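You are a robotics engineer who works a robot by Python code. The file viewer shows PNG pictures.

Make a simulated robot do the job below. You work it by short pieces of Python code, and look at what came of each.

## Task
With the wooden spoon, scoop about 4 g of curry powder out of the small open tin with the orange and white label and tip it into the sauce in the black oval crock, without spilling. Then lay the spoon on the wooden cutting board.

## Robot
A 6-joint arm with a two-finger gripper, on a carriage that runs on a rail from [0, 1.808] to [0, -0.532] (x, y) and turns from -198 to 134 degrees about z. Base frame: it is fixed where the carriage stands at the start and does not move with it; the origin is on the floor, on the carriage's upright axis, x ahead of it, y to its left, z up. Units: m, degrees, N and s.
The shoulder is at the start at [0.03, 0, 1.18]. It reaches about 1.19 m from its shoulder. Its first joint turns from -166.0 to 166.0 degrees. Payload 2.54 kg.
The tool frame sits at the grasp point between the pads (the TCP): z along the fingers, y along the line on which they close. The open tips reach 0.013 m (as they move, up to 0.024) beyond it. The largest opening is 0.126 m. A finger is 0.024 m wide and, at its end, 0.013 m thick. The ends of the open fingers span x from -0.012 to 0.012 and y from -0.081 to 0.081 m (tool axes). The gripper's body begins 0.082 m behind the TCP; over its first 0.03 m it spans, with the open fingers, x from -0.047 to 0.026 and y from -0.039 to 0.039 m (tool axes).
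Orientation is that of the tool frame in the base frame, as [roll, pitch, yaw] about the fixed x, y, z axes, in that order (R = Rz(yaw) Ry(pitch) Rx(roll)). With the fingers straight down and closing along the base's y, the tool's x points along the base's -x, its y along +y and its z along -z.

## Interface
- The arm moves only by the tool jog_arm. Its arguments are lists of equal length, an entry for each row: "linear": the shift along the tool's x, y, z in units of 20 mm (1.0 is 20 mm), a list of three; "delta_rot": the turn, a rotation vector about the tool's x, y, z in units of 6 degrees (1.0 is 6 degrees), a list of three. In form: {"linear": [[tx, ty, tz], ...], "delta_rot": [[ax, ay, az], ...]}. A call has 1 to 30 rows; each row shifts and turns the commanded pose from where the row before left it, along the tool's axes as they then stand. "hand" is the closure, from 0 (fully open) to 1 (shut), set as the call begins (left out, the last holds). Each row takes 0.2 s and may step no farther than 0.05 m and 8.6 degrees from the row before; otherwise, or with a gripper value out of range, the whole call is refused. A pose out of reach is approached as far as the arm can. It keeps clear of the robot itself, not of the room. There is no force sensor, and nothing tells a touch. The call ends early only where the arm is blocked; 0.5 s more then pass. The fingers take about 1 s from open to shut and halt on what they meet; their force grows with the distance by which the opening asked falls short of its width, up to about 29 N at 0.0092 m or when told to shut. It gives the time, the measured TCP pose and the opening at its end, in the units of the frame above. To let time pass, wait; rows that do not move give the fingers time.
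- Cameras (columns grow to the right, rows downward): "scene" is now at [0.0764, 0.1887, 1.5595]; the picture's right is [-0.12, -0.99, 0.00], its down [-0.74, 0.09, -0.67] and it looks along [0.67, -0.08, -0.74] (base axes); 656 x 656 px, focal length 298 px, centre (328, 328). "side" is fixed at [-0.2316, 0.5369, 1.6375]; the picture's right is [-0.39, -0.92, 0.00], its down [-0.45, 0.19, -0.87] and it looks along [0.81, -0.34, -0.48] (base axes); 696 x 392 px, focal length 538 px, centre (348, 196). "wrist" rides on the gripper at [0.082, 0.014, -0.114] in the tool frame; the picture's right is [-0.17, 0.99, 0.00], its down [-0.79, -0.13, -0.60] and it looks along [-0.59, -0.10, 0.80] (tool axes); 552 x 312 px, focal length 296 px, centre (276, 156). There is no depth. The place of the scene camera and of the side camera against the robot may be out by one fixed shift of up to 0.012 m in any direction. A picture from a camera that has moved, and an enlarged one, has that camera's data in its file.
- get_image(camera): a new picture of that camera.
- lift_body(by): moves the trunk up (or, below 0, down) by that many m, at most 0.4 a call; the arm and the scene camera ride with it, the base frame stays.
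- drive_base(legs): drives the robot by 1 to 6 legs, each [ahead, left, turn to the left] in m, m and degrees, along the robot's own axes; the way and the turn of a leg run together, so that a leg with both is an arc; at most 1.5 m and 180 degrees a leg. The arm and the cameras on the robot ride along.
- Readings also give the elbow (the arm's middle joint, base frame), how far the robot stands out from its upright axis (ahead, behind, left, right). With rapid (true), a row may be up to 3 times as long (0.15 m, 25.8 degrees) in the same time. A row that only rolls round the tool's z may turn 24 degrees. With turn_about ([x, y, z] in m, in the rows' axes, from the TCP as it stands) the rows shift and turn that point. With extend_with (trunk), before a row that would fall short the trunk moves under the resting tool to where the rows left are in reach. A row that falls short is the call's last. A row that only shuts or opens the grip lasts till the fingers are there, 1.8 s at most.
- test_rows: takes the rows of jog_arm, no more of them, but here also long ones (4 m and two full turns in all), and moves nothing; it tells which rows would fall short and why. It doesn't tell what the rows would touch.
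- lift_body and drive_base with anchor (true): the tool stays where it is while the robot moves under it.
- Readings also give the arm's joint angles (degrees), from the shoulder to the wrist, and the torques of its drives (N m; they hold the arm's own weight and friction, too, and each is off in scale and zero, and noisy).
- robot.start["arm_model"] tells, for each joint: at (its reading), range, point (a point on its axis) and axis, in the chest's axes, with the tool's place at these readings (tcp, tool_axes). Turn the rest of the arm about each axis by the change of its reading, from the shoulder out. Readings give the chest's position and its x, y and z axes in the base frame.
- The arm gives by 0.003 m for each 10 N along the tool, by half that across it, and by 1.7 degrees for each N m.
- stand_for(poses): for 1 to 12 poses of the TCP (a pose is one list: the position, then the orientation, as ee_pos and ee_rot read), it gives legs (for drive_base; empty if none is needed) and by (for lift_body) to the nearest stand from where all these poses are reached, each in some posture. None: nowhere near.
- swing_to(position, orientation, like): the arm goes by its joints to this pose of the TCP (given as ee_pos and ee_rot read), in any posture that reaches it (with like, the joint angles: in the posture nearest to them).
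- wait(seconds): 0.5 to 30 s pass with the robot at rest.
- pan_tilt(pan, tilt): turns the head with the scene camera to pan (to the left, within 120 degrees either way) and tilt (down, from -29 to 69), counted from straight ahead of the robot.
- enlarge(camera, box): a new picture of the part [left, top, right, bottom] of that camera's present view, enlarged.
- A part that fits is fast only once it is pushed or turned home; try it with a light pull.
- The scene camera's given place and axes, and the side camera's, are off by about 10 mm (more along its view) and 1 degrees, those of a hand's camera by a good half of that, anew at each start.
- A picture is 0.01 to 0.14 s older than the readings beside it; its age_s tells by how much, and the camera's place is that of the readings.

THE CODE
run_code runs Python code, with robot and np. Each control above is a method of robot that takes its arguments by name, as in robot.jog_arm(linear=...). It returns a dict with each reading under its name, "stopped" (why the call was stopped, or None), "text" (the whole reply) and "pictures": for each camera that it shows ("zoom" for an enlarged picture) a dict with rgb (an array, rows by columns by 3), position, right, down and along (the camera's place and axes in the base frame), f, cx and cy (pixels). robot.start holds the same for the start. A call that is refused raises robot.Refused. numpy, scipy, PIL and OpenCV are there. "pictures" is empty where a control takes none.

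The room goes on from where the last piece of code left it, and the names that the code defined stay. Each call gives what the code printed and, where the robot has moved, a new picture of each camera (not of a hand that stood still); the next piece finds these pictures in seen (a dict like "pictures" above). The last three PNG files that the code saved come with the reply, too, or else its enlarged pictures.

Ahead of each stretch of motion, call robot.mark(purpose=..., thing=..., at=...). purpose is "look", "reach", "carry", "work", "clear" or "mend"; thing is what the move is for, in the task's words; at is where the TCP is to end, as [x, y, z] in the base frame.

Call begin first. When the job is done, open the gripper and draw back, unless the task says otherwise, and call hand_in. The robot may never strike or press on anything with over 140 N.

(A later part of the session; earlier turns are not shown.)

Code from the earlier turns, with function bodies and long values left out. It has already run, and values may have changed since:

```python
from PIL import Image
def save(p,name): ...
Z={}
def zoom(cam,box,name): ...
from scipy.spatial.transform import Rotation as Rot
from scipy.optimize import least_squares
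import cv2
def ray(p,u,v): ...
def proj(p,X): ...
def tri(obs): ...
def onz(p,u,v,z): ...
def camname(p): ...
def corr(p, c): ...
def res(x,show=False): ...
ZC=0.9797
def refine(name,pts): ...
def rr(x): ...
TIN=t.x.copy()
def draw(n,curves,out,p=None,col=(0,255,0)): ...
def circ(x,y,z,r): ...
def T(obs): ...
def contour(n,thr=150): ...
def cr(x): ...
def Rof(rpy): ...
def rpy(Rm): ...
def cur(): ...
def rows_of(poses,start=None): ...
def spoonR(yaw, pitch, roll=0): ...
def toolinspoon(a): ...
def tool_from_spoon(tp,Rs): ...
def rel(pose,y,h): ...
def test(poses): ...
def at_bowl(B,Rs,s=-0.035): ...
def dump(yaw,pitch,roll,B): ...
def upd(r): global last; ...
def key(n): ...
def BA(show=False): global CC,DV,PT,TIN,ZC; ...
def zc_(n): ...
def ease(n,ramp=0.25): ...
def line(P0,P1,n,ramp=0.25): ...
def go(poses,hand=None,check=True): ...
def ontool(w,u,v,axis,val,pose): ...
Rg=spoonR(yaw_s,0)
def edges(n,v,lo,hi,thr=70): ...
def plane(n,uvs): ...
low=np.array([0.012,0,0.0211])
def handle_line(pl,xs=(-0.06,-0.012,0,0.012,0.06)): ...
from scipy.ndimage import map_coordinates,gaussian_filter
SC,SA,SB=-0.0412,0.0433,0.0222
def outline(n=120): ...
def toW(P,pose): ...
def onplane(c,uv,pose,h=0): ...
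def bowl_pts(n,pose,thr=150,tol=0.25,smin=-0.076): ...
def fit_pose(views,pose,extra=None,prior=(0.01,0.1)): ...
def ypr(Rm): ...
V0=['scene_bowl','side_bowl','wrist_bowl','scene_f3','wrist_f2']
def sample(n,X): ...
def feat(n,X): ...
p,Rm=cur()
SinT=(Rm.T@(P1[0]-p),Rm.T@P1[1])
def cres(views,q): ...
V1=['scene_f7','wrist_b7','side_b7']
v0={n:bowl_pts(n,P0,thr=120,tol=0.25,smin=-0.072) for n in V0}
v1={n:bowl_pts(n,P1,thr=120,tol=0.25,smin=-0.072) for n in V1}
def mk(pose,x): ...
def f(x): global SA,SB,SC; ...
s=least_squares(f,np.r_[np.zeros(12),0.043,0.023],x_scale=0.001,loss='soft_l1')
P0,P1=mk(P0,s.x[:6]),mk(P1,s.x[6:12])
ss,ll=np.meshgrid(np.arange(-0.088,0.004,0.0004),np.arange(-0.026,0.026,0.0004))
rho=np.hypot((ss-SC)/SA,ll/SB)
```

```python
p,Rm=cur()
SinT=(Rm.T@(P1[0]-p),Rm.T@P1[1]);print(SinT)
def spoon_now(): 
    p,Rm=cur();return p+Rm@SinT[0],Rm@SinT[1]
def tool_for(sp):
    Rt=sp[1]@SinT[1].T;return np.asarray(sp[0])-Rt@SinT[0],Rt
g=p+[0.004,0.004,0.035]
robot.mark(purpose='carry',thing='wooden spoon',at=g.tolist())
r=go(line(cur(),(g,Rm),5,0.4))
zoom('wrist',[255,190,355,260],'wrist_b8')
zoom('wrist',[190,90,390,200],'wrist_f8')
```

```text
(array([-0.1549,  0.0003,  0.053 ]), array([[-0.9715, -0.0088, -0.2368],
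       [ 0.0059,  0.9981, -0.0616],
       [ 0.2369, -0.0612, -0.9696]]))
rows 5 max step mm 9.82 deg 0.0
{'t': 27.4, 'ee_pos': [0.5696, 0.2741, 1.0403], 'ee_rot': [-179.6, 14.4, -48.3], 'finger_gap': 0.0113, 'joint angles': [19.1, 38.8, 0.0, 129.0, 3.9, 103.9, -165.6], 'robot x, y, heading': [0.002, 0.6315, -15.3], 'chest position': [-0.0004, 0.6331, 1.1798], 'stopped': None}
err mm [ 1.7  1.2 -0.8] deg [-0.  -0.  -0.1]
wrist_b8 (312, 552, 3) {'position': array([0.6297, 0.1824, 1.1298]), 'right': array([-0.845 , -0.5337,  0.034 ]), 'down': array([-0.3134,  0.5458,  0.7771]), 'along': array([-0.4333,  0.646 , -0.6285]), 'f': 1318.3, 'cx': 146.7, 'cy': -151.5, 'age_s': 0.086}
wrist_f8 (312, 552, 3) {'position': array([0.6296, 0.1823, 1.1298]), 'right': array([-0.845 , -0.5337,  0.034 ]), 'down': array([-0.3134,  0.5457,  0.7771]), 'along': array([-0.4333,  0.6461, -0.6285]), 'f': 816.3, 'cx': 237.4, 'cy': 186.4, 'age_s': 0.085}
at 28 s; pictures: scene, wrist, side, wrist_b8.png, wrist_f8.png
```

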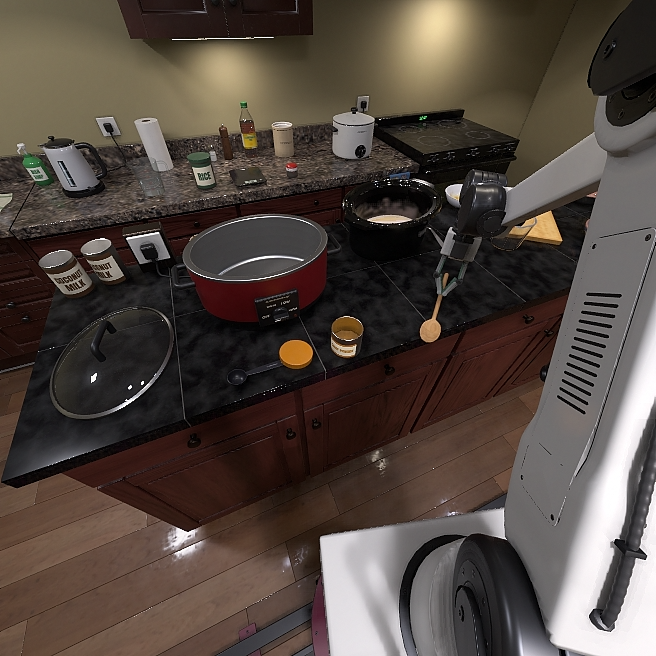

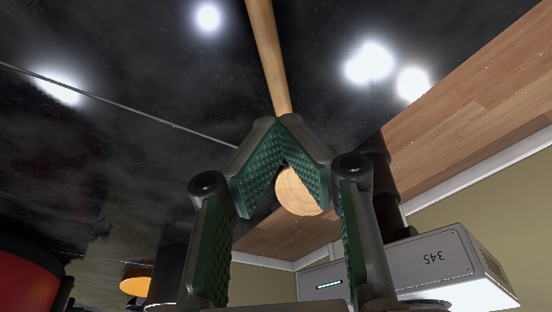

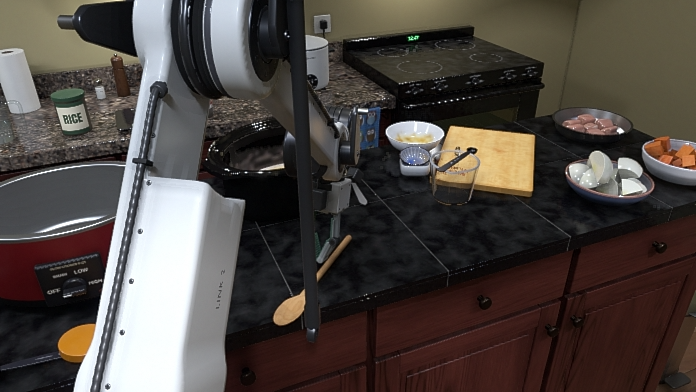

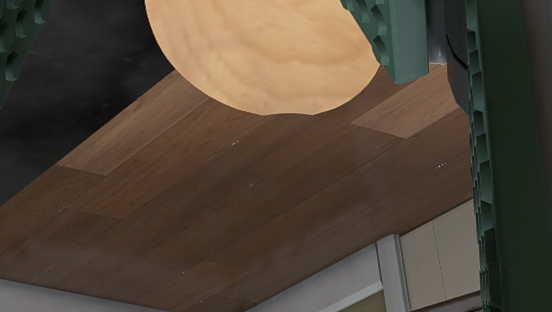

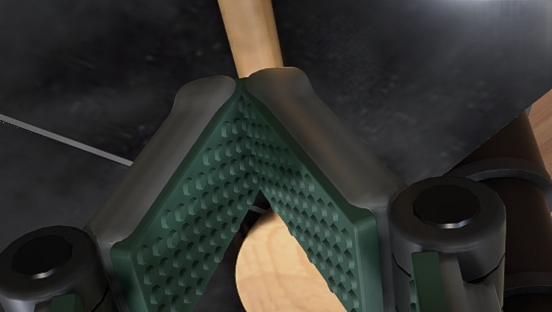

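```python
print(r['pictures'].keys(), r['text'])
ims=[]
for c,p_ in r['pictures'].items():
    Z[c+'_8']=p_;print(c,p_['age_s'])
if 'wrist' in r['pictures']:
    Image.fromarray(r['pictures']['wrist']['rgb']).resize((1104,624),Image.LANCZOS).save('a.png')
if 'scene' in r['pictures']:
    Image.fromarray(r['pictures']['scene']['rgb'][240:360,390:510]).resize((720,720),Image.LANCZOS).save('b.png')
if 'side' in r['pictures']:
    Image.fromarray(r['pictures']['side']['rgb'][200:340,250:400]).resize((750,700),Image.LANCZOS).save('c.png')
```

```text
dict_keys([]) t: 27.4
ee_pos: [0.5696, 0.2741, 1.0403]
ee_rot: [-179.6, 14.4, -48.3]
finger_gap: 0.0113
joint angles: [19.1, 38.8, 0.0, 129.0, 3.9, 103.9, -165.6]
joint torques: [1.64, -41.63, 1.87, -17.73, 0.21, -0.14, 0.25]
elbow: [0.2594, 0.4678, 1.5272]
joints allow a turn about the tool's z of: [330.0, 0.0]
trunk travel left (down, up): [-0.4, 0.09]
robot x, y, heading: [0.002, 0.6315, -15.3]
stands out: [0.756, 0.497, 1.39, 1.38]
chest position: [-0.0004, 0.6331, 1.1798]
chest axes: [[0.9644, -0.2643, 0.0], [0.2643, 0.9644, 0.0], [0.0, 0.0, 1.0]]
head pan, tilt: [-6.7, 47.9]
at 28 s; pictures: none, as the robot has not moved
```

```python
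r=upd(robot.wait(seconds=0.5))
zoom('scene',[405,262,485,352],'scene_f9')
zoom('side',[265,215,385,335],'side_f9')
zoom('wrist',[230,100,330,170],'wrist_f9')
```

```text
{'t': 28.6, 'ee_pos': [0.5697, 0.2741, 1.0403], 'ee_rot': [-179.6, 14.4, -48.3], 'finger_gap': 0.0033, 'joint angles': [19.1, 38.8, 0.0, 129.0, 3.9, 103.9, -165.6], 'robot x, y, heading': [0.002, 0.6315, -15.3], 'chest position': [-0.0004, 0.6331, 1.1798], 'stopped': None}
scene_f9 (656, 656, 3) {'position': array([0.1232, 0.7948, 1.5595]), 'right': array([-0.3745, -0.9272,  0.    ]), 'down': array([-0.688 ,  0.2779, -0.6704]), 'along': array([ 0.6216, -0.2511, -0.742 ]), 'f': 2173.8, 'cx': -524.8, 'cy': 481.1, 'age_s': 0.08}
side_f9 (392, 696, 3) {'position': array([-0.2316,  0.5369,  1.6375]), 'right': array([-0.3878, -0.9217,  0.    ]), 'down': array([-0.4466,  0.1879, -0.8748]), 'along': array([ 0.8064, -0.3392, -0.4845]), 'f': 1759.1, 'cx': 423.1, 'cy': -62.1, 'age_s': 0.065}
wrist_f9 (312, 552, 3) {'position': array([0.6297, 0.1824, 1.1298]), 'right': array([-0.845 , -0.5337,  0.034 ]), 'down': array([-0.3134,  0.5458,  0.7771]), 'along': array([-0.4333,  0.646 , -0.6285]), 'f': 1318.3, 'cx': 258.2, 'cy': 249.6, 'age_s': 0.068}
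at 29 s; pictures: scene, wrist, side, scene_f9.png, side_f9.png, wrist_f9.png
```

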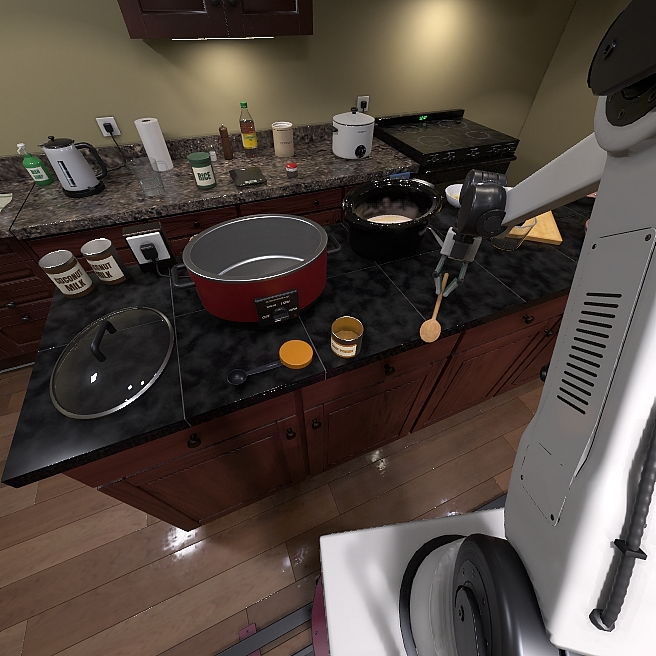

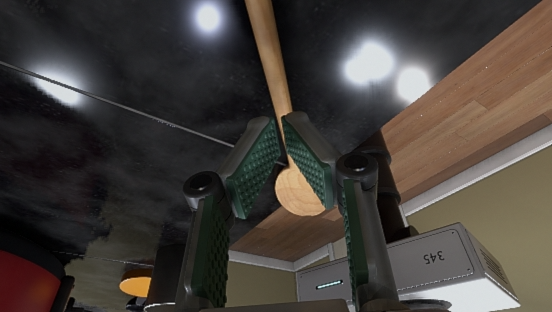

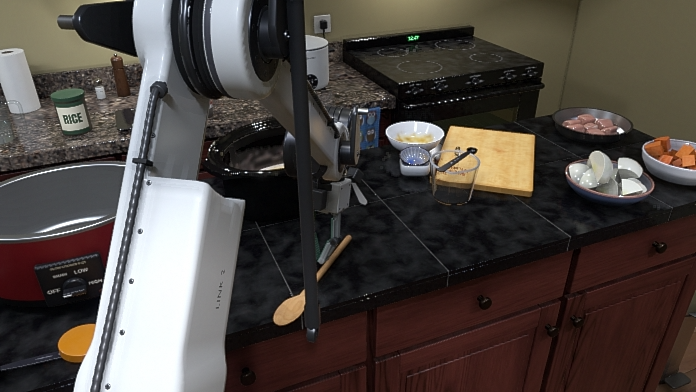

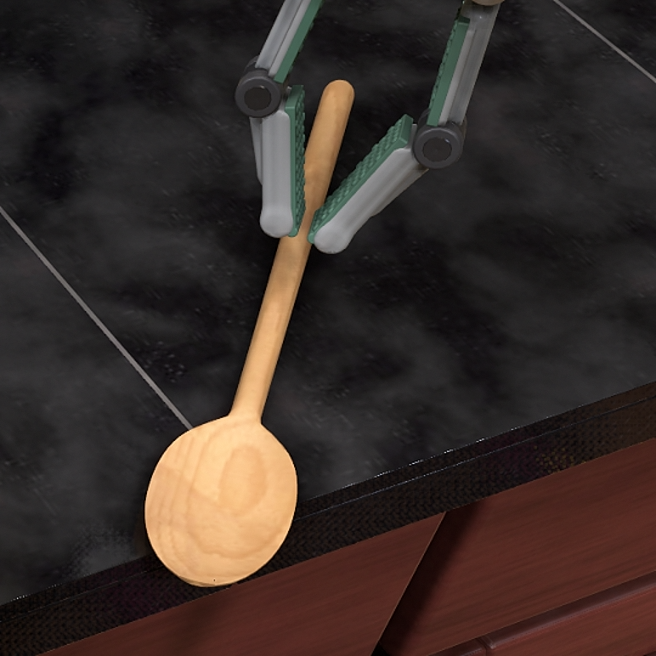

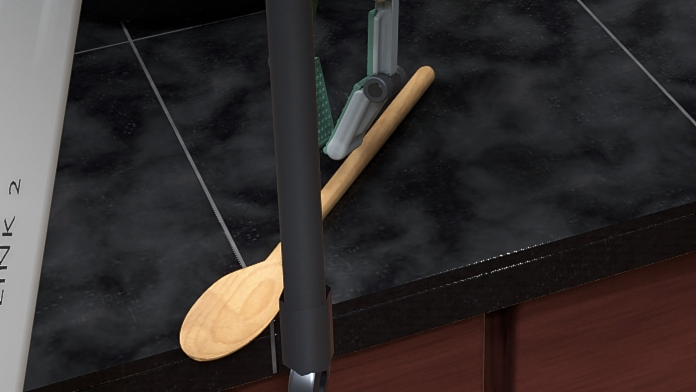

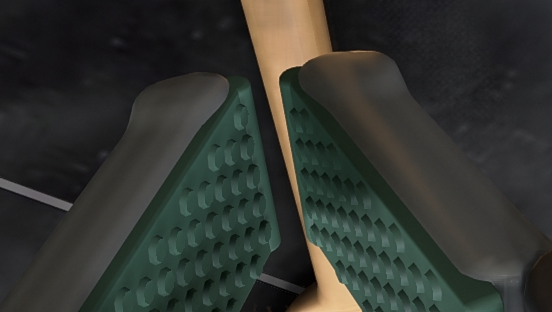

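```python
s_uv=[(np.mean(edges('side_f9',v,lo,hi,50)),v+.5) for v,lo,hi in ((100,395,460),(150,355,400),(165,345,400),(180,328,380))]
c_uv=[(np.mean(edges('scene_f9',v,lo,hi,50)),v+.5) for v,lo,hi in ((105,305,380),(140,305,380),(280,240,340),(390,200,300))]
print(s_uv,c_uv)
H=handle_line([plane('side_f9',s_uv),plane('scene_f9',c_uv)])
print(np.degrees(np.arctan2(*(H[0]-H[-1])[1::-1])))
P2=(np.array([0.456,0.394,0.9933]),spoonR(132.0,-0.7,3))
P2=fit_pose({n:bowl_pts(n,P2,thr=120,tol=0.2,smin=-0.06) for n in ['scene_f9','side_f9']},P2,extra=lambda q:[(ypr(q[1])[1]+0.7)/0.2,(q[0][2]-0.9933)/0.0005]);print(P2[0],ypr(P2[1]))
print(P1[0],toW([-0.16,0,0],P1),toW([-0.16,0,0],P2))
```

```text
[(np.float64(406.5), 100.5), (np.float64(366.5), 150.5), (np.float64(355.5), 165.5), (np.float64(341.5), 180.5)] [(np.float64(335.0), 105.5), (np.float64(325.0), 140.5), (np.float64(284.5), 280.5), (np.float64(253.5), 390.5)]
handle axis [0.5175 0.328  0.9896] [ 0. -0. -0.] tool [-0.06    0.0036  0.0677]
handle axis [0.5514 0.2921 0.9888] [ 0. -0. -0.] tool [-0.012   0.0021  0.0562]
handle axis [0.5599 0.2831 0.9886] [ 0. -0. -0.] tool [-0.      0.0017  0.0533]
handle axis [0.5683 0.2741 0.9884] [ 0. -0. -0.] tool [0.012  0.0013 0.0505]
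handle axis [0.6022 0.2382 0.9876] [ 0. -0. -0.] tool [ 0.06   -0.0001  0.039 ]
133.32546637362566
rms mm 0.11355589287797148
[0.4583 0.3925 0.9932] [132.5454  -0.7316   4.5022]
[0.4551 0.3906 0.9933] [0.5623 0.2718 0.9913] [0.5664 0.2746 0.9912]
at 29 s; pictures: none, as the robot has not moved
```

```python
zoom('wrist',[200,0,360,120],'wrist_h9')
w_uv=[(np.mean(edges('wrist_h9',v,150,420,45)),v+.5) for v in (5,80,160,240,275)]
print(w_uv)
H=handle_line([plane('wrist_h9',w_uv),plane('side_f9',s_uv),plane('scene_f9',c_uv)])
print(np.degrees(np.arctan2(*(H[0]-H[-1])[1::-1])))
w=zc_('wrist_h9');p,Rm=cur()
for uv in w_uv: X=onz(w,*uv,0.9893);print(X,Rm.T@(X-p))
```

```text
wrist_h9 (312, 552, 3) {'position': array([0.6297, 0.1824, 1.1298]), 'right': array([-0.845 , -0.5337,  0.034 ]), 'down': array([-0.3134,  0.5458,  0.7771]), 'along': array([-0.4333,  0.646 , -0.6285]), 'f': 769.0, 'cx': 265.6, 'cy': 405.6, 'age_s': 0.068}
[(np.float64(219.5), 5.5), (np.float64(237.5), 80.5), (np.float64(256.0), 160.5), (np.float64(275.0), 240.5), (np.float64(282.5), 275.5)]
handle axis [0.5173 0.3278 0.9899] [ 0.0004 -0.0001  0.0003 -0.    ] tool [-0.06    0.0039  0.0675]
handle axis [0.5512 0.2918 0.9891] [ 0.0005 -0.0002  0.0004 -0.    ] tool [-0.012   0.0024  0.0559]
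handle axis [0.5596 0.2828 0.9889] [ 0.0005 -0.0002  0.0004 -0.    ] tool [-0.      0.0021  0.053 ]
handle axis [0.5681 0.2738 0.9887] [ 0.0006 -0.0002  0.0004 -0.    ] tool [0.012  0.0017 0.0502]
handle axis [0.602  0.2379 0.988 ] [ 0.0006 -0.0002  0.0005 -0.    ] tool [0.06   0.0003 0.0386]
133.26622440473778
[0.6031 0.2356 0.9893] [0.0621 0.001  0.0367]
[0.5932 0.2461 0.9893] [0.0481 0.0014 0.0403]
[0.5808 0.2594 0.9893] [0.0305 0.0018 0.0448]
[0.5657 0.2754 0.9893] [0.0092 0.0025 0.0503]
[0.5583 0.2835 0.9893] [-0.0015  0.0026  0.053 ]
at 29 s; pictures: wrist_h9.png
```

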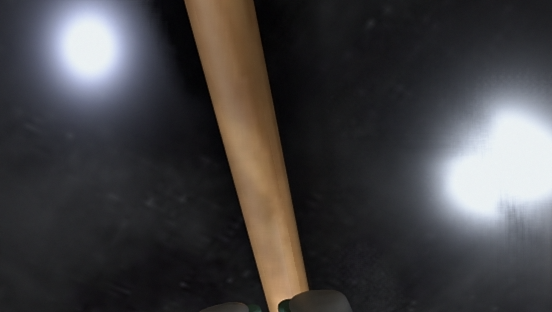

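```python
A_T=22.0;G_R=toolinspoon(A_T);Rg=spoonR(133.1,0);Rn=Rg@G_R
grip=np.array([0.5589,0.2833,0])+Rg[:,0]*0.003
g=grip-Rn@np.array([0.002,0,0.017]);g[2]=0.9818-(Rn@low)[2]
print(g)
robot.mark(purpose='mend',thing='wooden spoon',at=g.tolist())
c0=cur();ps=line(c0,(g,Rn),8,0.4)
# sideways part early, descent later
for i,(q,Q) in enumerate(ps):
    u=min(1,ease(5,0.4)[min(i,4)]);q[:2]=c0[0][:2]+(g[:2]-c0[0][:2])*u
r=go(ps,hand=0.84);print(r['joint torques'])
zoom('scene',[405,275,475,345],'scene_f10')
zoom('side',[275,225,375,300],'side_f10')
zoom('wrist',[190,90,390,200],'wrist_f10')
```

```text
[0.5599 0.2822 1.0059]
rows 8 max step mm 6.840000000000001 deg 1.356
{'t': 30.5, 'ee_pos': [0.5601, 0.2826, 1.0062], 'ee_rot': [-179.9, 21.8, -46.7], 'finger_gap': 0.0183, 'joint angles': [19.3, 43.9, 0.0, 132.1, 4.8, 111.2, -166.9], 'robot x, y, heading': [0.002, 0.6315, -15.3], 'chest position': [-0.0005, 0.6331, 1.1798], 'stopped': None}
err mm [0.2 0.4 0.3] deg [-0.08 -0.2   0.16]
[1.91, -41.91, 1.55, -15.8, 0.18, -0.07, 0.17]
scene_f10 (656, 656, 3) {'position': array([0.1231, 0.7948, 1.5596]), 'right': array([-0.3746, -0.9272,  0.    ]), 'down': array([-0.6879,  0.2779, -0.6705]), 'along': array([ 0.6217, -0.2511, -0.7419]), 'f': 2794.9, 'cx': -721.6, 'cy': 496.7, 'age_s': 0.082}
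side_f10 (392, 696, 3) {'position': array([-0.2316,  0.5369,  1.6375]), 'right': array([-0.3878, -0.9217,  0.    ]), 'down': array([-0.4466,  0.1879, -0.8748]), 'along': array([ 0.8064, -0.3392, -0.4845]), 'f': 2814.6, 'cx': 468.2, 'cy': -151.6, 'age_s': 0.067}
wrist_f10 (312, 552, 3) {'position': array([0.6292, 0.1865, 1.081 ]), 'right': array([-0.8242, -0.5633,  0.0586]), 'down': array([-0.2563,  0.4632,  0.8484]), 'along': array([-0.505 ,  0.6842, -0.5261]), 'f': 816.3, 'cx': 237.4, 'cy': 186.4, 'age_s': 0.07}
at 30 s; pictures: scene, wrist, side, scene_f10.png, side_f10.png, wrist_f10.png
```

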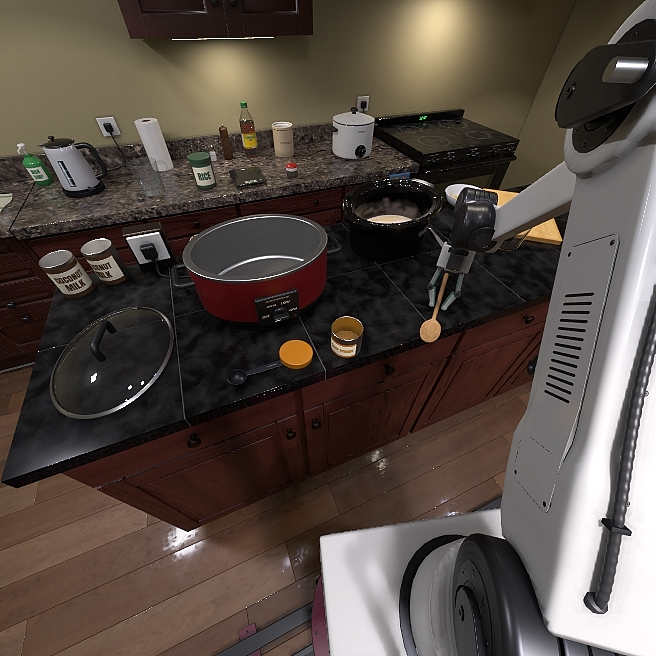

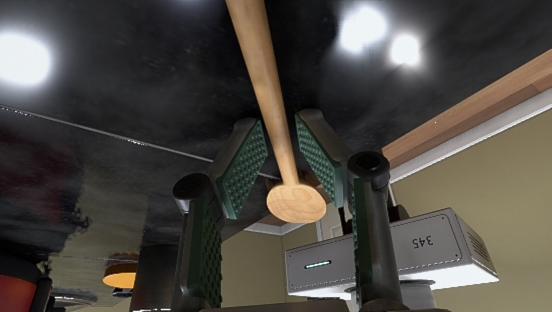

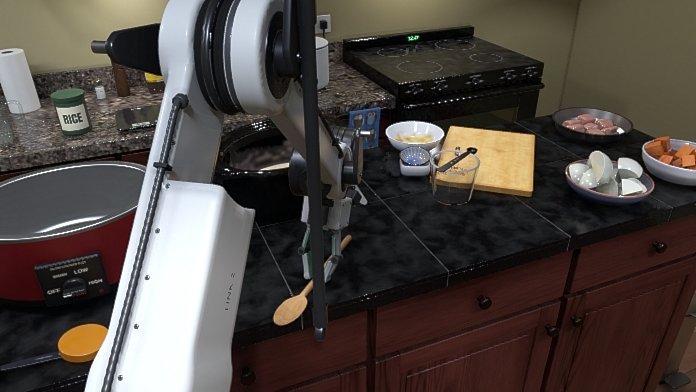

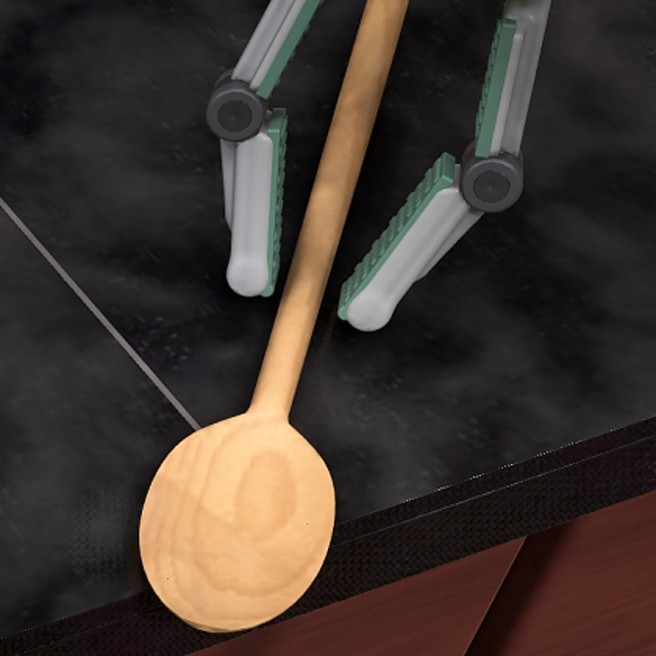

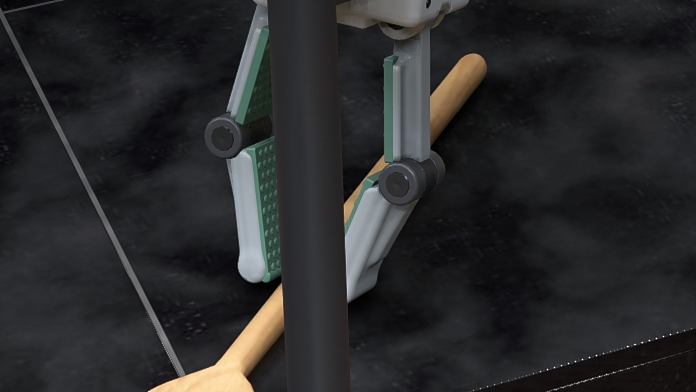

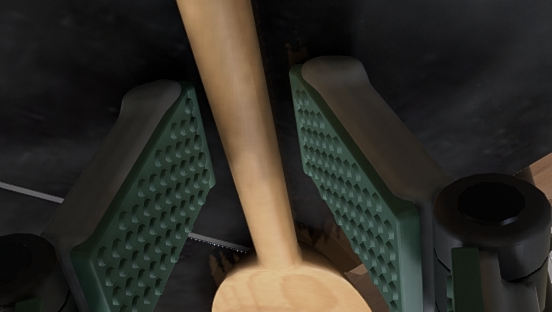

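```python
p,Rm=cur()
g=p+Rm[:,1]*(-0.0008)+[0,0,-0.0011]
robot.mark(purpose='mend',thing='wooden spoon',at=g.tolist())
r=go([(g,Rm)]);print(r['joint torques'])
r=upd(robot.jog_arm(linear=[[0,0,0]],delta_rot=[[0,0,0]],hand=1.0));print(r['joint torques'])
zoom('scene',[405,275,475,345],'scene_f11')
zoom('side',[275,225,375,300],'side_f11')
zoom('wrist',[220,100,360,230],'wrist_f11')
```

```text
rows 1 max step mm 1.36 deg 0.0
{'t': 30.9, 'ee_pos': [0.5602, 0.2826, 1.0061], 'ee_rot': [180.0, 21.8, -46.6], 'finger_gap': 0.0183, 'joint angles': [19.3, 44.0, 0.0, 132.1, 4.9, 111.3, -167.0], 'robot x, y, heading': [0.002, 0.6315, -15.3], 'chest position': [-0.0006, 0.6332, 1.1798], 'stopped': None}
err mm [-0.5 -0.5  1. ] deg [-0.06  0.07  0.14]
[0.83, -40.38, 1.22, -15.08, 0.24, -0.36, 0.26]
{'t': 31.7, 'ee_pos': [0.5606, 0.2829, 1.0058], 'ee_rot': [179.9, 21.8, -46.6], 'finger_gap': 0.01, 'joint angles': [19.2, 44.0, 0.0, 132.1, 4.8, 111.3, -166.9], 'robot x, y, heading': [0.002, 0.6315, -15.3], 'chest position': [-0.0005, 0.6332, 1.1797], 'stopped': None}
[1.54, -42.16, 1.35, -14.6, 0.17, -0.24, 0.25]
scene_f11 (656, 656, 3) {'position': array([0.1231, 0.7949, 1.5595]), 'right': array([-0.3745, -0.9272,  0.    ]), 'down': array([-0.6879,  0.2778, -0.6705]), 'along': array([ 0.6217, -0.2511, -0.7419]), 'f': 2794.9, 'cx': -721.6, 'cy': 496.7, 'age_s': 0.097}
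side_f11 (392, 696, 3) {'position': array([-0.2316,  0.5369,  1.6375]), 'right': array([-0.3878, -0.9217,  0.    ]), 'down': array([-0.4466,  0.1879, -0.8748]), 'along': array([ 0.8064, -0.3392, -0.4845]), 'f': 2814.6, 'cx': 468.2, 'cy': -151.6, 'age_s': 0.083}
wrist_f11 (312, 552, 3) {'position': array([0.6297, 0.1868, 1.0805]), 'right': array([-0.824 , -0.5635,  0.0597]), 'down': array([-0.2552,  0.4631,  0.8488]), 'along': array([-0.5059,  0.6841, -0.5254]), 'f': 709.9, 'cx': 242.4, 'cy': 134.4, 'age_s': 0.086}
at 32 s; pictures: scene, wrist, side, scene_f11.png, side_f11.png, wrist_f11.png
```

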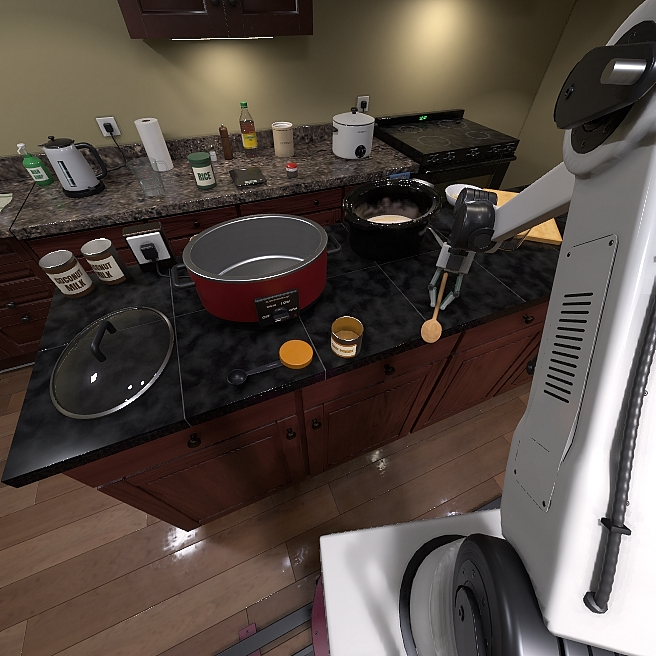

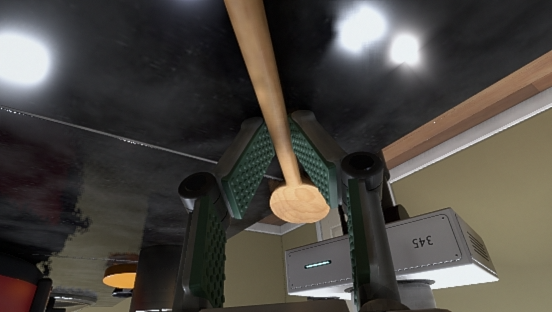

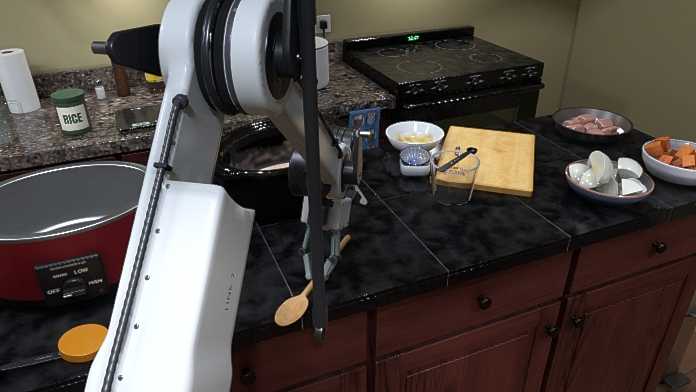

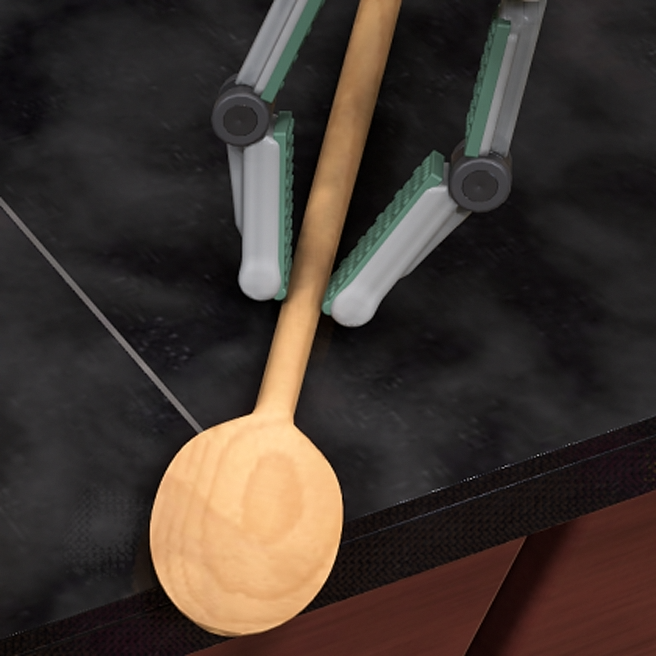

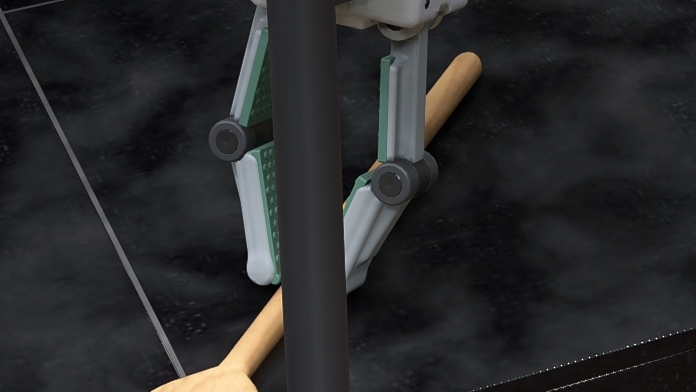

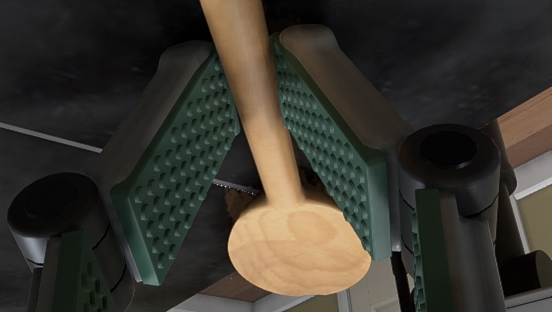

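```python
p,Rm=cur()
g=p+[0,0,0.010]
robot.mark(purpose='carry',thing='wooden spoon',at=g.tolist())
r=go(line(cur(),(g,Rm),2,0.4));print(r['joint torques'])
zoom('wrist',[220,100,360,230],'wrist_f12')
r=upd(robot.wait(seconds=0.6))
zoom('wrist',[220,100,360,230],'wrist_f13')
zoom('side',[255,225,375,335],'side_f13')
```

```text
rows 2 max step mm 5.0 deg 0.0
{'t': 32.6, 'ee_pos': [0.5599, 0.2817, 1.0151], 'ee_rot': [179.9, 21.8, -46.6], 'finger_gap': 0.01, 'joint angles': [19.2, 43.3, 0.0, 131.2, 4.8, 111.3, -166.9], 'robot x, y, heading': [0.002, 0.6315, -15.3], 'chest position': [-0.0004, 0.6331, 1.1798], 'stopped': None}
err mm [-0.7 -1.2 -0.7] deg [ 0.  0. -0.]
[1.32, -43.85, 1.7, -17.11, 0.28, 0.08, 0.22]
wrist_f12 (312, 552, 3) {'position': array([0.6307, 0.1859, 1.0903]), 'right': array([-0.8231, -0.5645,  0.0625]), 'down': array([-0.2546,  0.4651,  0.8478]), 'along': array([-0.5077,  0.6819, -0.5265]), 'f': 709.9, 'cx': 242.4, 'cy': 134.4, 'age_s': 0.068}
{'t': 33.2, 'ee_pos': [0.5598, 0.2817, 1.0153], 'ee_rot': [179.9, 21.8, -46.6], 'finger_gap': 0.01, 'joint angles': [19.2, 43.3, 0.0, 131.2, 4.8, 111.3, -166.9], 'robot x, y, heading': [0.002, 0.6315, -15.3], 'chest position': [-0.0004, 0.6331, 1.1798], 'stopped': None}
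wrist_f13 (312, 552, 3) {'position': array([0.6307, 0.1859, 1.0905]), 'right': array([-0.8231, -0.5645,  0.0625]), 'down': array([-0.2545,  0.465 ,  0.848 ]), 'along': array([-0.5078,  0.682 , -0.5263]), 'f': 709.9, 'cx': 242.4, 'cy': 134.4, 'age_s': 0.068}
side_f13 (392, 696, 3) {'position': array([-0.2316,  0.5369,  1.6375]), 'right': array([-0.3878, -0.9217,  0.    ]), 'down': array([-0.4466,  0.1879, -0.8748]), 'along': array([ 0.8064, -0.3392, -0.4845]), 'f': 1919.0, 'cx': 465.6, 'cy': -103.3, 'age_s': 0.098}
at 33 s; pictures: scene, wrist, side, wrist_f12.png, wrist_f13.png, side_f13.png
```

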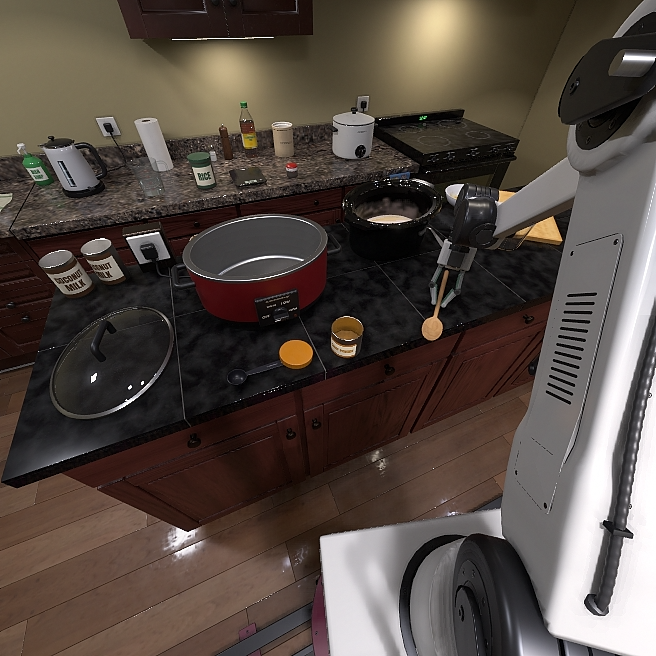

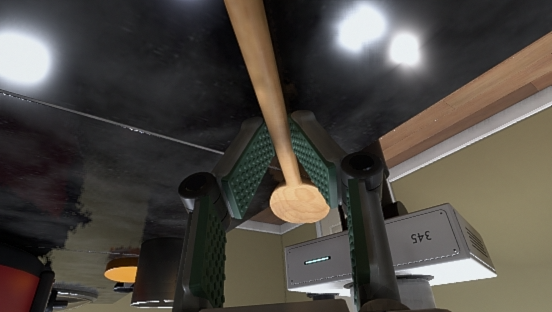

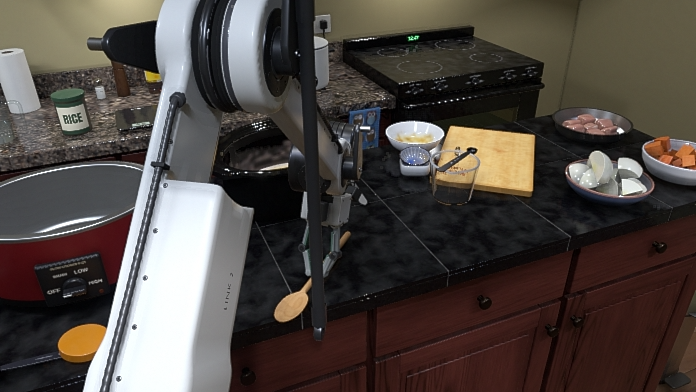

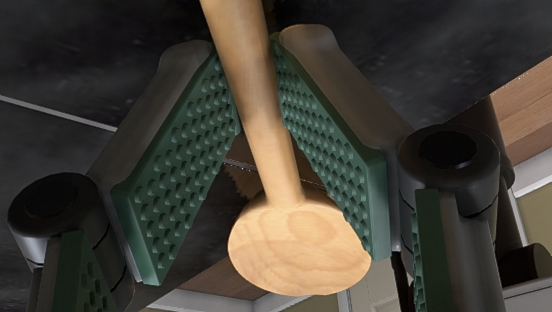

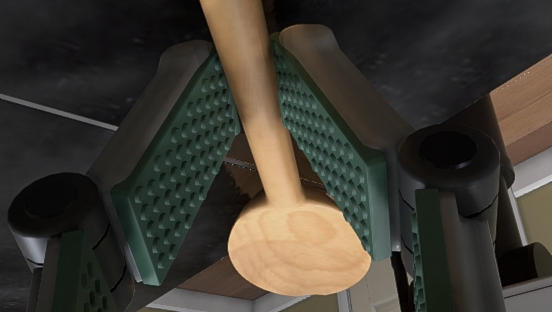

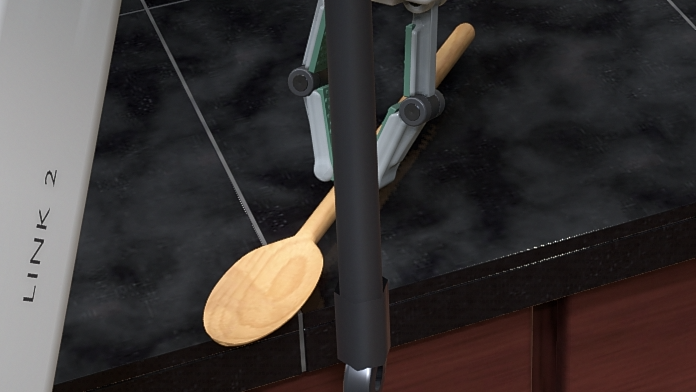

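```python
r=upd(robot.wait(seconds=2.0))
zoom('wrist',[220,100,360,230],'wrist_f14')
def shift(a,b,box):
    l,t,r_,b_=box;A=Z[a]['rgb'][t:b_,l:r_].mean(2).astype(np.float32);B=Z[b]['rgb'][t:b_,l:r_].mean(2).astype(np.float32)
    Wm=np.eye(2,3,dtype=np.float32);cv2.findTransformECC(A,B,Wm,cv2.MOTION_TRANSLATION);return Wm[:,2]
for n in ('wrist_f12','wrist_f13','wrist_f14'): print(n,shift('wrist_f11',n,(222,215,340,300)))
zoom('scene',[405,285,465,345],'scene_b14')
zoom('side',[262,281,322,329],'side_b14')
zoom('wrist',[250,170,350,235],'wrist_b14')
P3=(np.array([0.4545,0.389,1.003]),spoonR(133.6,-0.7,3))
for it in range(2):
    vv={n:bowl_pts(n,P3,thr=120,tol=0.3 if it==0 else 0.12,smin=-0.066) for n in ['scene_b14','side_b14','wrist_b14']}
    P3=fit_pose(vv,P3,extra=lambda q:[(ypr(q[1])[1]+0.7)/0.3,(ypr(q[1])[0]-133.5)/0.5]);print(P3[0],ypr(P3[1]))
for n in vv: draw(n,[toW(outline(),P3),toW([[0,0,0],[-0.082,0,0]],P3),toW([[-0.082,0,-0.001],[-0.3,0,-0.001]],P3)],'o_'+n+'.png')
p,Rm=cur();SinT=(Rm.T@(P3[0]-p),Rm.T@P3[1]);print(SinT)
```

```text
{'t': 35.2, 'ee_pos': [0.5598, 0.2817, 1.0153], 'ee_rot': [179.9, 21.8, -46.6], 'finger_gap': 0.01, 'joint angles': [19.2, 43.3, 0.0, 131.2, 4.8, 111.3, -166.9], 'robot x, y, heading': [0.002, 0.6315, -15.3], 'chest position': [-0.0004, 0.6331, 1.1798], 'stopped': None}
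wrist_f14 (312, 552, 3) {'position': array([0.6307, 0.1859, 1.0905]), 'right': array([-0.8231, -0.5645,  0.0625]), 'down': array([-0.2545,  0.465 ,  0.848 ]), 'along': array([-0.5078,  0.682 , -0.5263]), 'f': 709.9, 'cx': 242.4, 'cy': 134.4, 'age_s': 0.066}
wrist_f12 [-0.0211 -0.0951]
wrist_f13 [-0.0408 -0.1362]
wrist_f14 [-0.111 -0.123]
scene_b14 (656, 656, 3) {'position': array([0.1233, 0.7948, 1.5595]), 'right': array([-0.3745, -0.9272,  0.    ]), 'down': array([-0.688 ,  0.2779, -0.6704]), 'along': array([ 0.6216, -0.2511, -0.742 ]), 'f': 3260.7, 'cx': -841.9, 'cy': 470.1, 'age_s': 0.078}
side_b14 (392, 696, 3) {'position': array([-0.2316,  0.5369,  1.6375]), 'right': array([-0.3878, -0.9217,  0.    ]), 'down': array([-0.4466,  0.1879, -0.8748]), 'along': array([ 0.8064, -0.3392, -0.4845]), 'f': 4397.8, 'cx': 805.3, 'cy': -694.2, 'age_s': 0.097}
wrist_b14 (312, 552, 3) {'position': array([0.6307, 0.1859, 1.0905]), 'right': array([-0.8231, -0.5645,  0.0625]), 'down': array([-0.2545,  0.465 ,  0.848 ]), 'along': array([-0.5078,  0.682 , -0.5263]), 'f': 1419.7, 'cx': 160.8, 'cy': -67.2, 'age_s': 0.066}
rms mm 0.5147487703337437
[0.455  0.3897 1.0021] [134.9507  -0.3623   4.1893]
rms mm 0.5160983092761715
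[0.455  0.3897 1.0021] [134.9534  -0.36     4.1968]
(array([-0.1348,  0.0018,  0.0681]), array([[-0.9305, -0.0016, -0.3664],
       [ 0.0265,  0.9971, -0.0717],
       [ 0.3654, -0.0764, -0.9277]]))
at 35 s; pictures: scene, wrist, side, o_scene_b14.png, o_side_b14.png, o_wrist_b14.png
```

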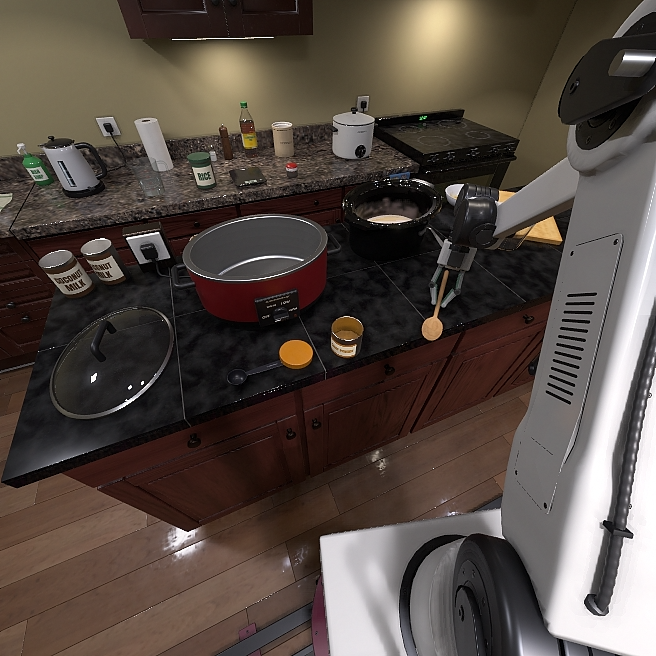

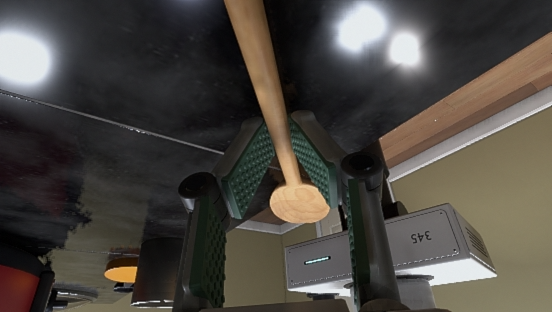

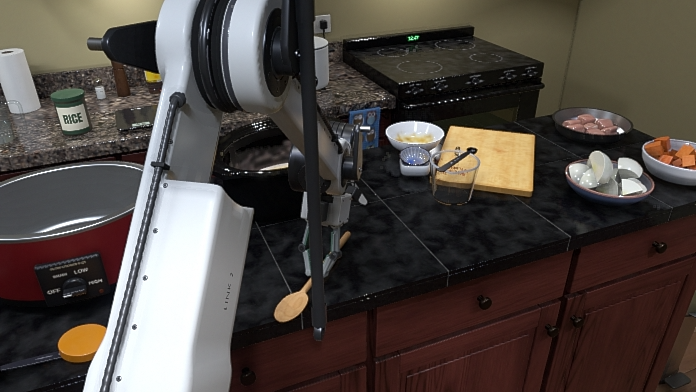

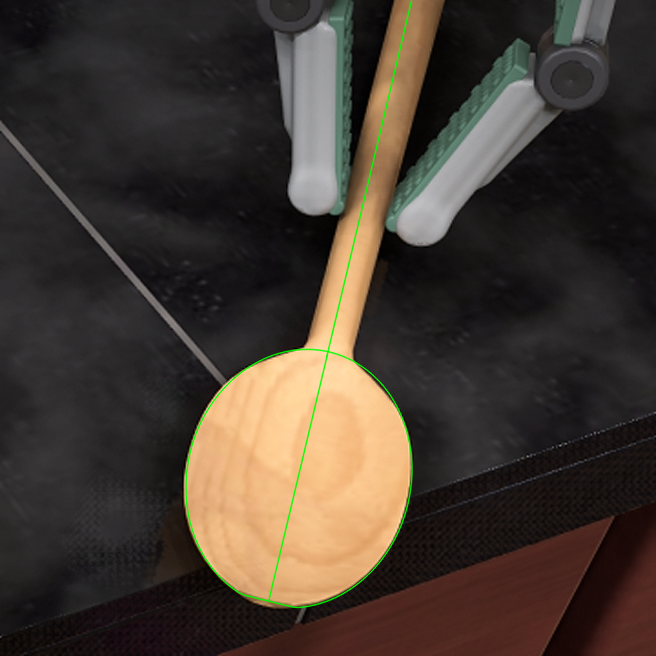

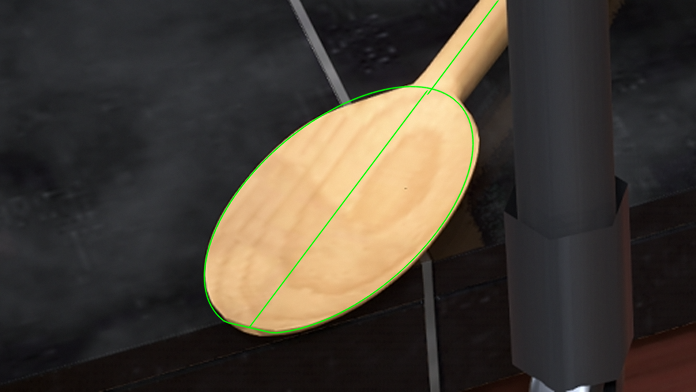

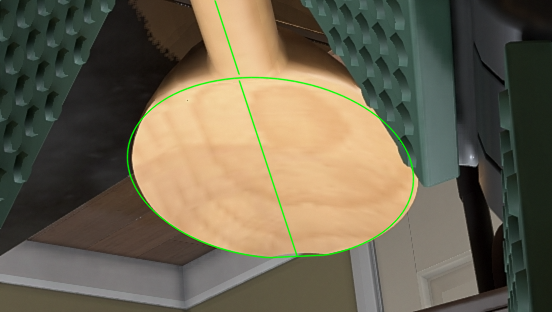

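```python
def spoon_cloud():
    P=[]
    for rr_ in np.r_[np.linspace(0,0.9,16),0.93,0.96,0.98,1.0]:
        a=np.linspace(0,2*np.pi,160,endpoint=False);s=np.minimum(SC+SA*rr_*np.cos(a),0);l=SB*rr_*np.sin(a)
        dn=0.002+0.0086*(0.5*(1-rr_**2)+0.5*np.sqrt(1-rr_**2))
        P.append(np.stack([s,l,-dn+0*a],1))
    P.append(outline(160))
    for s in np.arange(-0.16,-0.07,0.001):
        a=np.linspace(0,2*np.pi,16,endpoint=False);P.append(np.stack([s+0*a,0.0062*np.cos(a),-0.0015+0.0062*np.sin(a)],1))
    return np.vstack(P)
CL=spoon_cloud();RIN=0.0346
def sp_at(u,h,th,yaw=90,v=0):
    dr=spoonR(yaw,0);return np.array([TIN[0],TIN[1],ZC+h])+dr[:,0]*u+dr[:,1]*v,spoonR(yaw,th)
def clear(sp):
    X=toW(CL,sp);rad=np.hypot(X[:,0]-TIN[0],X[:,1]-TIN[1]);dz=X[:,2]-TIN[2]
    dist=np.where(dz<0,RIN-rad,np.hypot(RIN+0.0004-rad,dz)-0.0004)
    fw=(X[:,:2]-TIN[:2])@sp[1][:2,0]>0 if abs(sp[1][2,0])<0.99 else X[:,1]>TIN[1]
    return (dist[fw].min() if fw.any() else 1),dist[~fw].min(),X[:,2].min()-ZC
print('entry: rearmost u')
for th in (80,75,70,65,60,55,50):
    row=[]
    for h in (0.024,0.015,0.008):
        us=[u for u in np.arange(-0.03,0.034,0.0005) if clear(sp_at(u,h,th))[1]>0.003];row.append(round(us[0]*1e3,1) if us else None)
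    print(th,row)
print('exit: flattest pitch')
for h in np.arange(0.006,0.085,0.006):
    ths=[th for th in np.arange(0,70,0.5) if clear(sp_at(0.032,h,th))[1]>0.002];print(round(h,3),ths[0],np.round(np.array(clear(sp_at(0.032,h,ths[0])))*1e3,1))
```

```text
entry: rearmost u
80 [np.float64(-10.0), np.float64(-10.0), np.float64(-10.0)]
75 [np.float64(-6.0), np.float64(-5.0), np.float64(-5.0)]
70 [np.float64(-1.5), np.float64(0.0), np.float64(0.0)]
65 [np.float64(3.0), np.float64(5.0), np.float64(6.5)]
60 [np.float64(8.0), np.float64(10.5), np.float64(14.0)]
55 [np.float64(13.0), np.float64(17.5), np.float64(22.5)]
50 [np.float64(19.0), np.float64(26.0), np.float64(32.0)]
exit: flattest pitch
0.006 50.5 [2.1 2.7 4.1]
0.012 48.0 [ 2.1  2.7 10. ]
0.018 45.0 [ 2.1  2.4 15.8]
0.024 42.0 [ 2.1  2.4 21.7]
0.03 38.5 [ 2.1  2.2 27.5]
0.036 35.0 [ 2.1  2.3 33.4]
0.042 31.0 [ 2.1  2.2 39.2]
0.048 26.5 [ 2.1  2.2 45. ]
0.054 22.5 [ 2.1  2.5 50.8]
0.06 18.0 [ 2.1  2.5 56.4]
0.066 13.0 [ 2.1  2.4 61.5]
0.072 8.0 [ 2.4  2.5 65.9]
0.078 2.5 [ 5.2  2.1 69.1]
0.084 0.0 [10.3  5.2 73.4]
at 35 s; pictures: none, as the robot has not moved
```

```python
def bez(P,u):
    P=[np.asarray(q,float) for q in P]
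    while len(P)>1: P=[a+(b-a)*u for a,b in zip(P,P[1:])]
    return P[0]
s0=spoon_now();s1=sp_at(-0.004,0.083,74)
a0=ypr(s0[1]);a1=np.array([90,74,0])
ps=[]
for u in ease(20,0.25):
    tp_=bez([s0[0],s0[0]+[0.01,0.005,0.07],s1[0]+[0,-0.02,0.045],s1[0]],u);ps.append((tp_,spoonR(*(a0+(a1-a0)*u))))
print([round(min(toW(CL,q)[:,2]),3) for q in ps],[round(q[0][1],3) for q in ps])
poses=[tool_for(q) for q in ps]
robot.mark(purpose='carry',thing='wooden spoon to the tin of curry powder',at=poses[-1][0].tolist())
r=go(poses)
zoom('scene',[300,265,400,365],'scene_t15')
zoom('side',[95,235,235,355],'side_t15')
zoom('wrist',[230,150,370,270],'wrist_t15')
```

```text
[np.float64(0.994), np.float64(1.001), np.float64(1.011), np.float64(1.023), np.float64(1.035), np.float64(1.045), np.float64(1.054), np.float64(1.062), np.float64(1.069), np.float64(1.074), np.float64(1.078), np.float64(1.081), np.float64(1.082), np.float64(1.082), np.float64(1.081), np.float64(1.077), np.float64(1.073), np.float64(1.069), np.float64(1.065), np.float64(1.064)] [np.float64(0.39), np.float64(0.391), np.float64(0.394), np.float64(0.399), np.float64(0.408), np.float64(0.419), np.float64(0.432), np.float64(0.446), np.float64(0.461), np.float64(0.476), np.float64(0.492), np.float64(0.507), np.float64(0.522), np.float64(0.536), np.float64(0.548), np.float64(0.559), np.float64(0.566), np.float64(0.571), np.float64(0.573), np.float64(0.574)]
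rows 20 max step mm 25.16 deg 5.268
{'t': 39.5, 'ee_pos': [0.5207, 0.5454, 1.2146], 'ee_rot': [-176.2, -52.4, -89.7], 'finger_gap': 0.01, 'joint angles': [-27.9, 9.1, 0.0, 129.7, -52.3, 95.8, -82.5], 'robot x, y, heading': [0.002, 0.6315, -15.3], 'chest position': [-0.0003, 0.6331, 1.1798], 'stopped': None}
err mm [-0.3 -0.3  1.3] deg [ 0.11  0.28 -0.22]
scene_t15 (656, 656, 3) {'position': array([0.1234, 0.7948, 1.5595]), 'right': array([-0.3745, -0.9272,  0.0001]), 'down': array([-0.6881,  0.2779, -0.6704]), 'along': array([ 0.6216, -0.2511, -0.742 ]), 'f': 1956.4, 'cx': 183.7, 'cy': 413.3, 'age_s': 0.091}
side_t15 (392, 696, 3) {'position': array([-0.2316,  0.5369,  1.6375]), 'right': array([-0.3878, -0.9217,  0.    ]), 'down': array([-0.4466,  0.1879, -0.8748]), 'along': array([ 0.8064, -0.3392, -0.4845]), 'f': 1759.1, 'cx': 945.8, 'cy': -127.4, 'age_s': 0.076}
wrist_t15 (312, 552, 3) {'position': array([0.4986, 0.5853, 1.3479]), 'right': array([-0.9844,  0.0426, -0.1708]), 'down': array([ 0.0866,  0.962 , -0.2588]), 'along': array([ 0.1534, -0.2695, -0.9507]), 'f': 769.0, 'cx': 213.6, 'cy': 15.6, 'age_s': 0.079}
at 40 s; pictures: scene, wrist, side, scene_t15.png, side_t15.png, wrist_t15.png
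```

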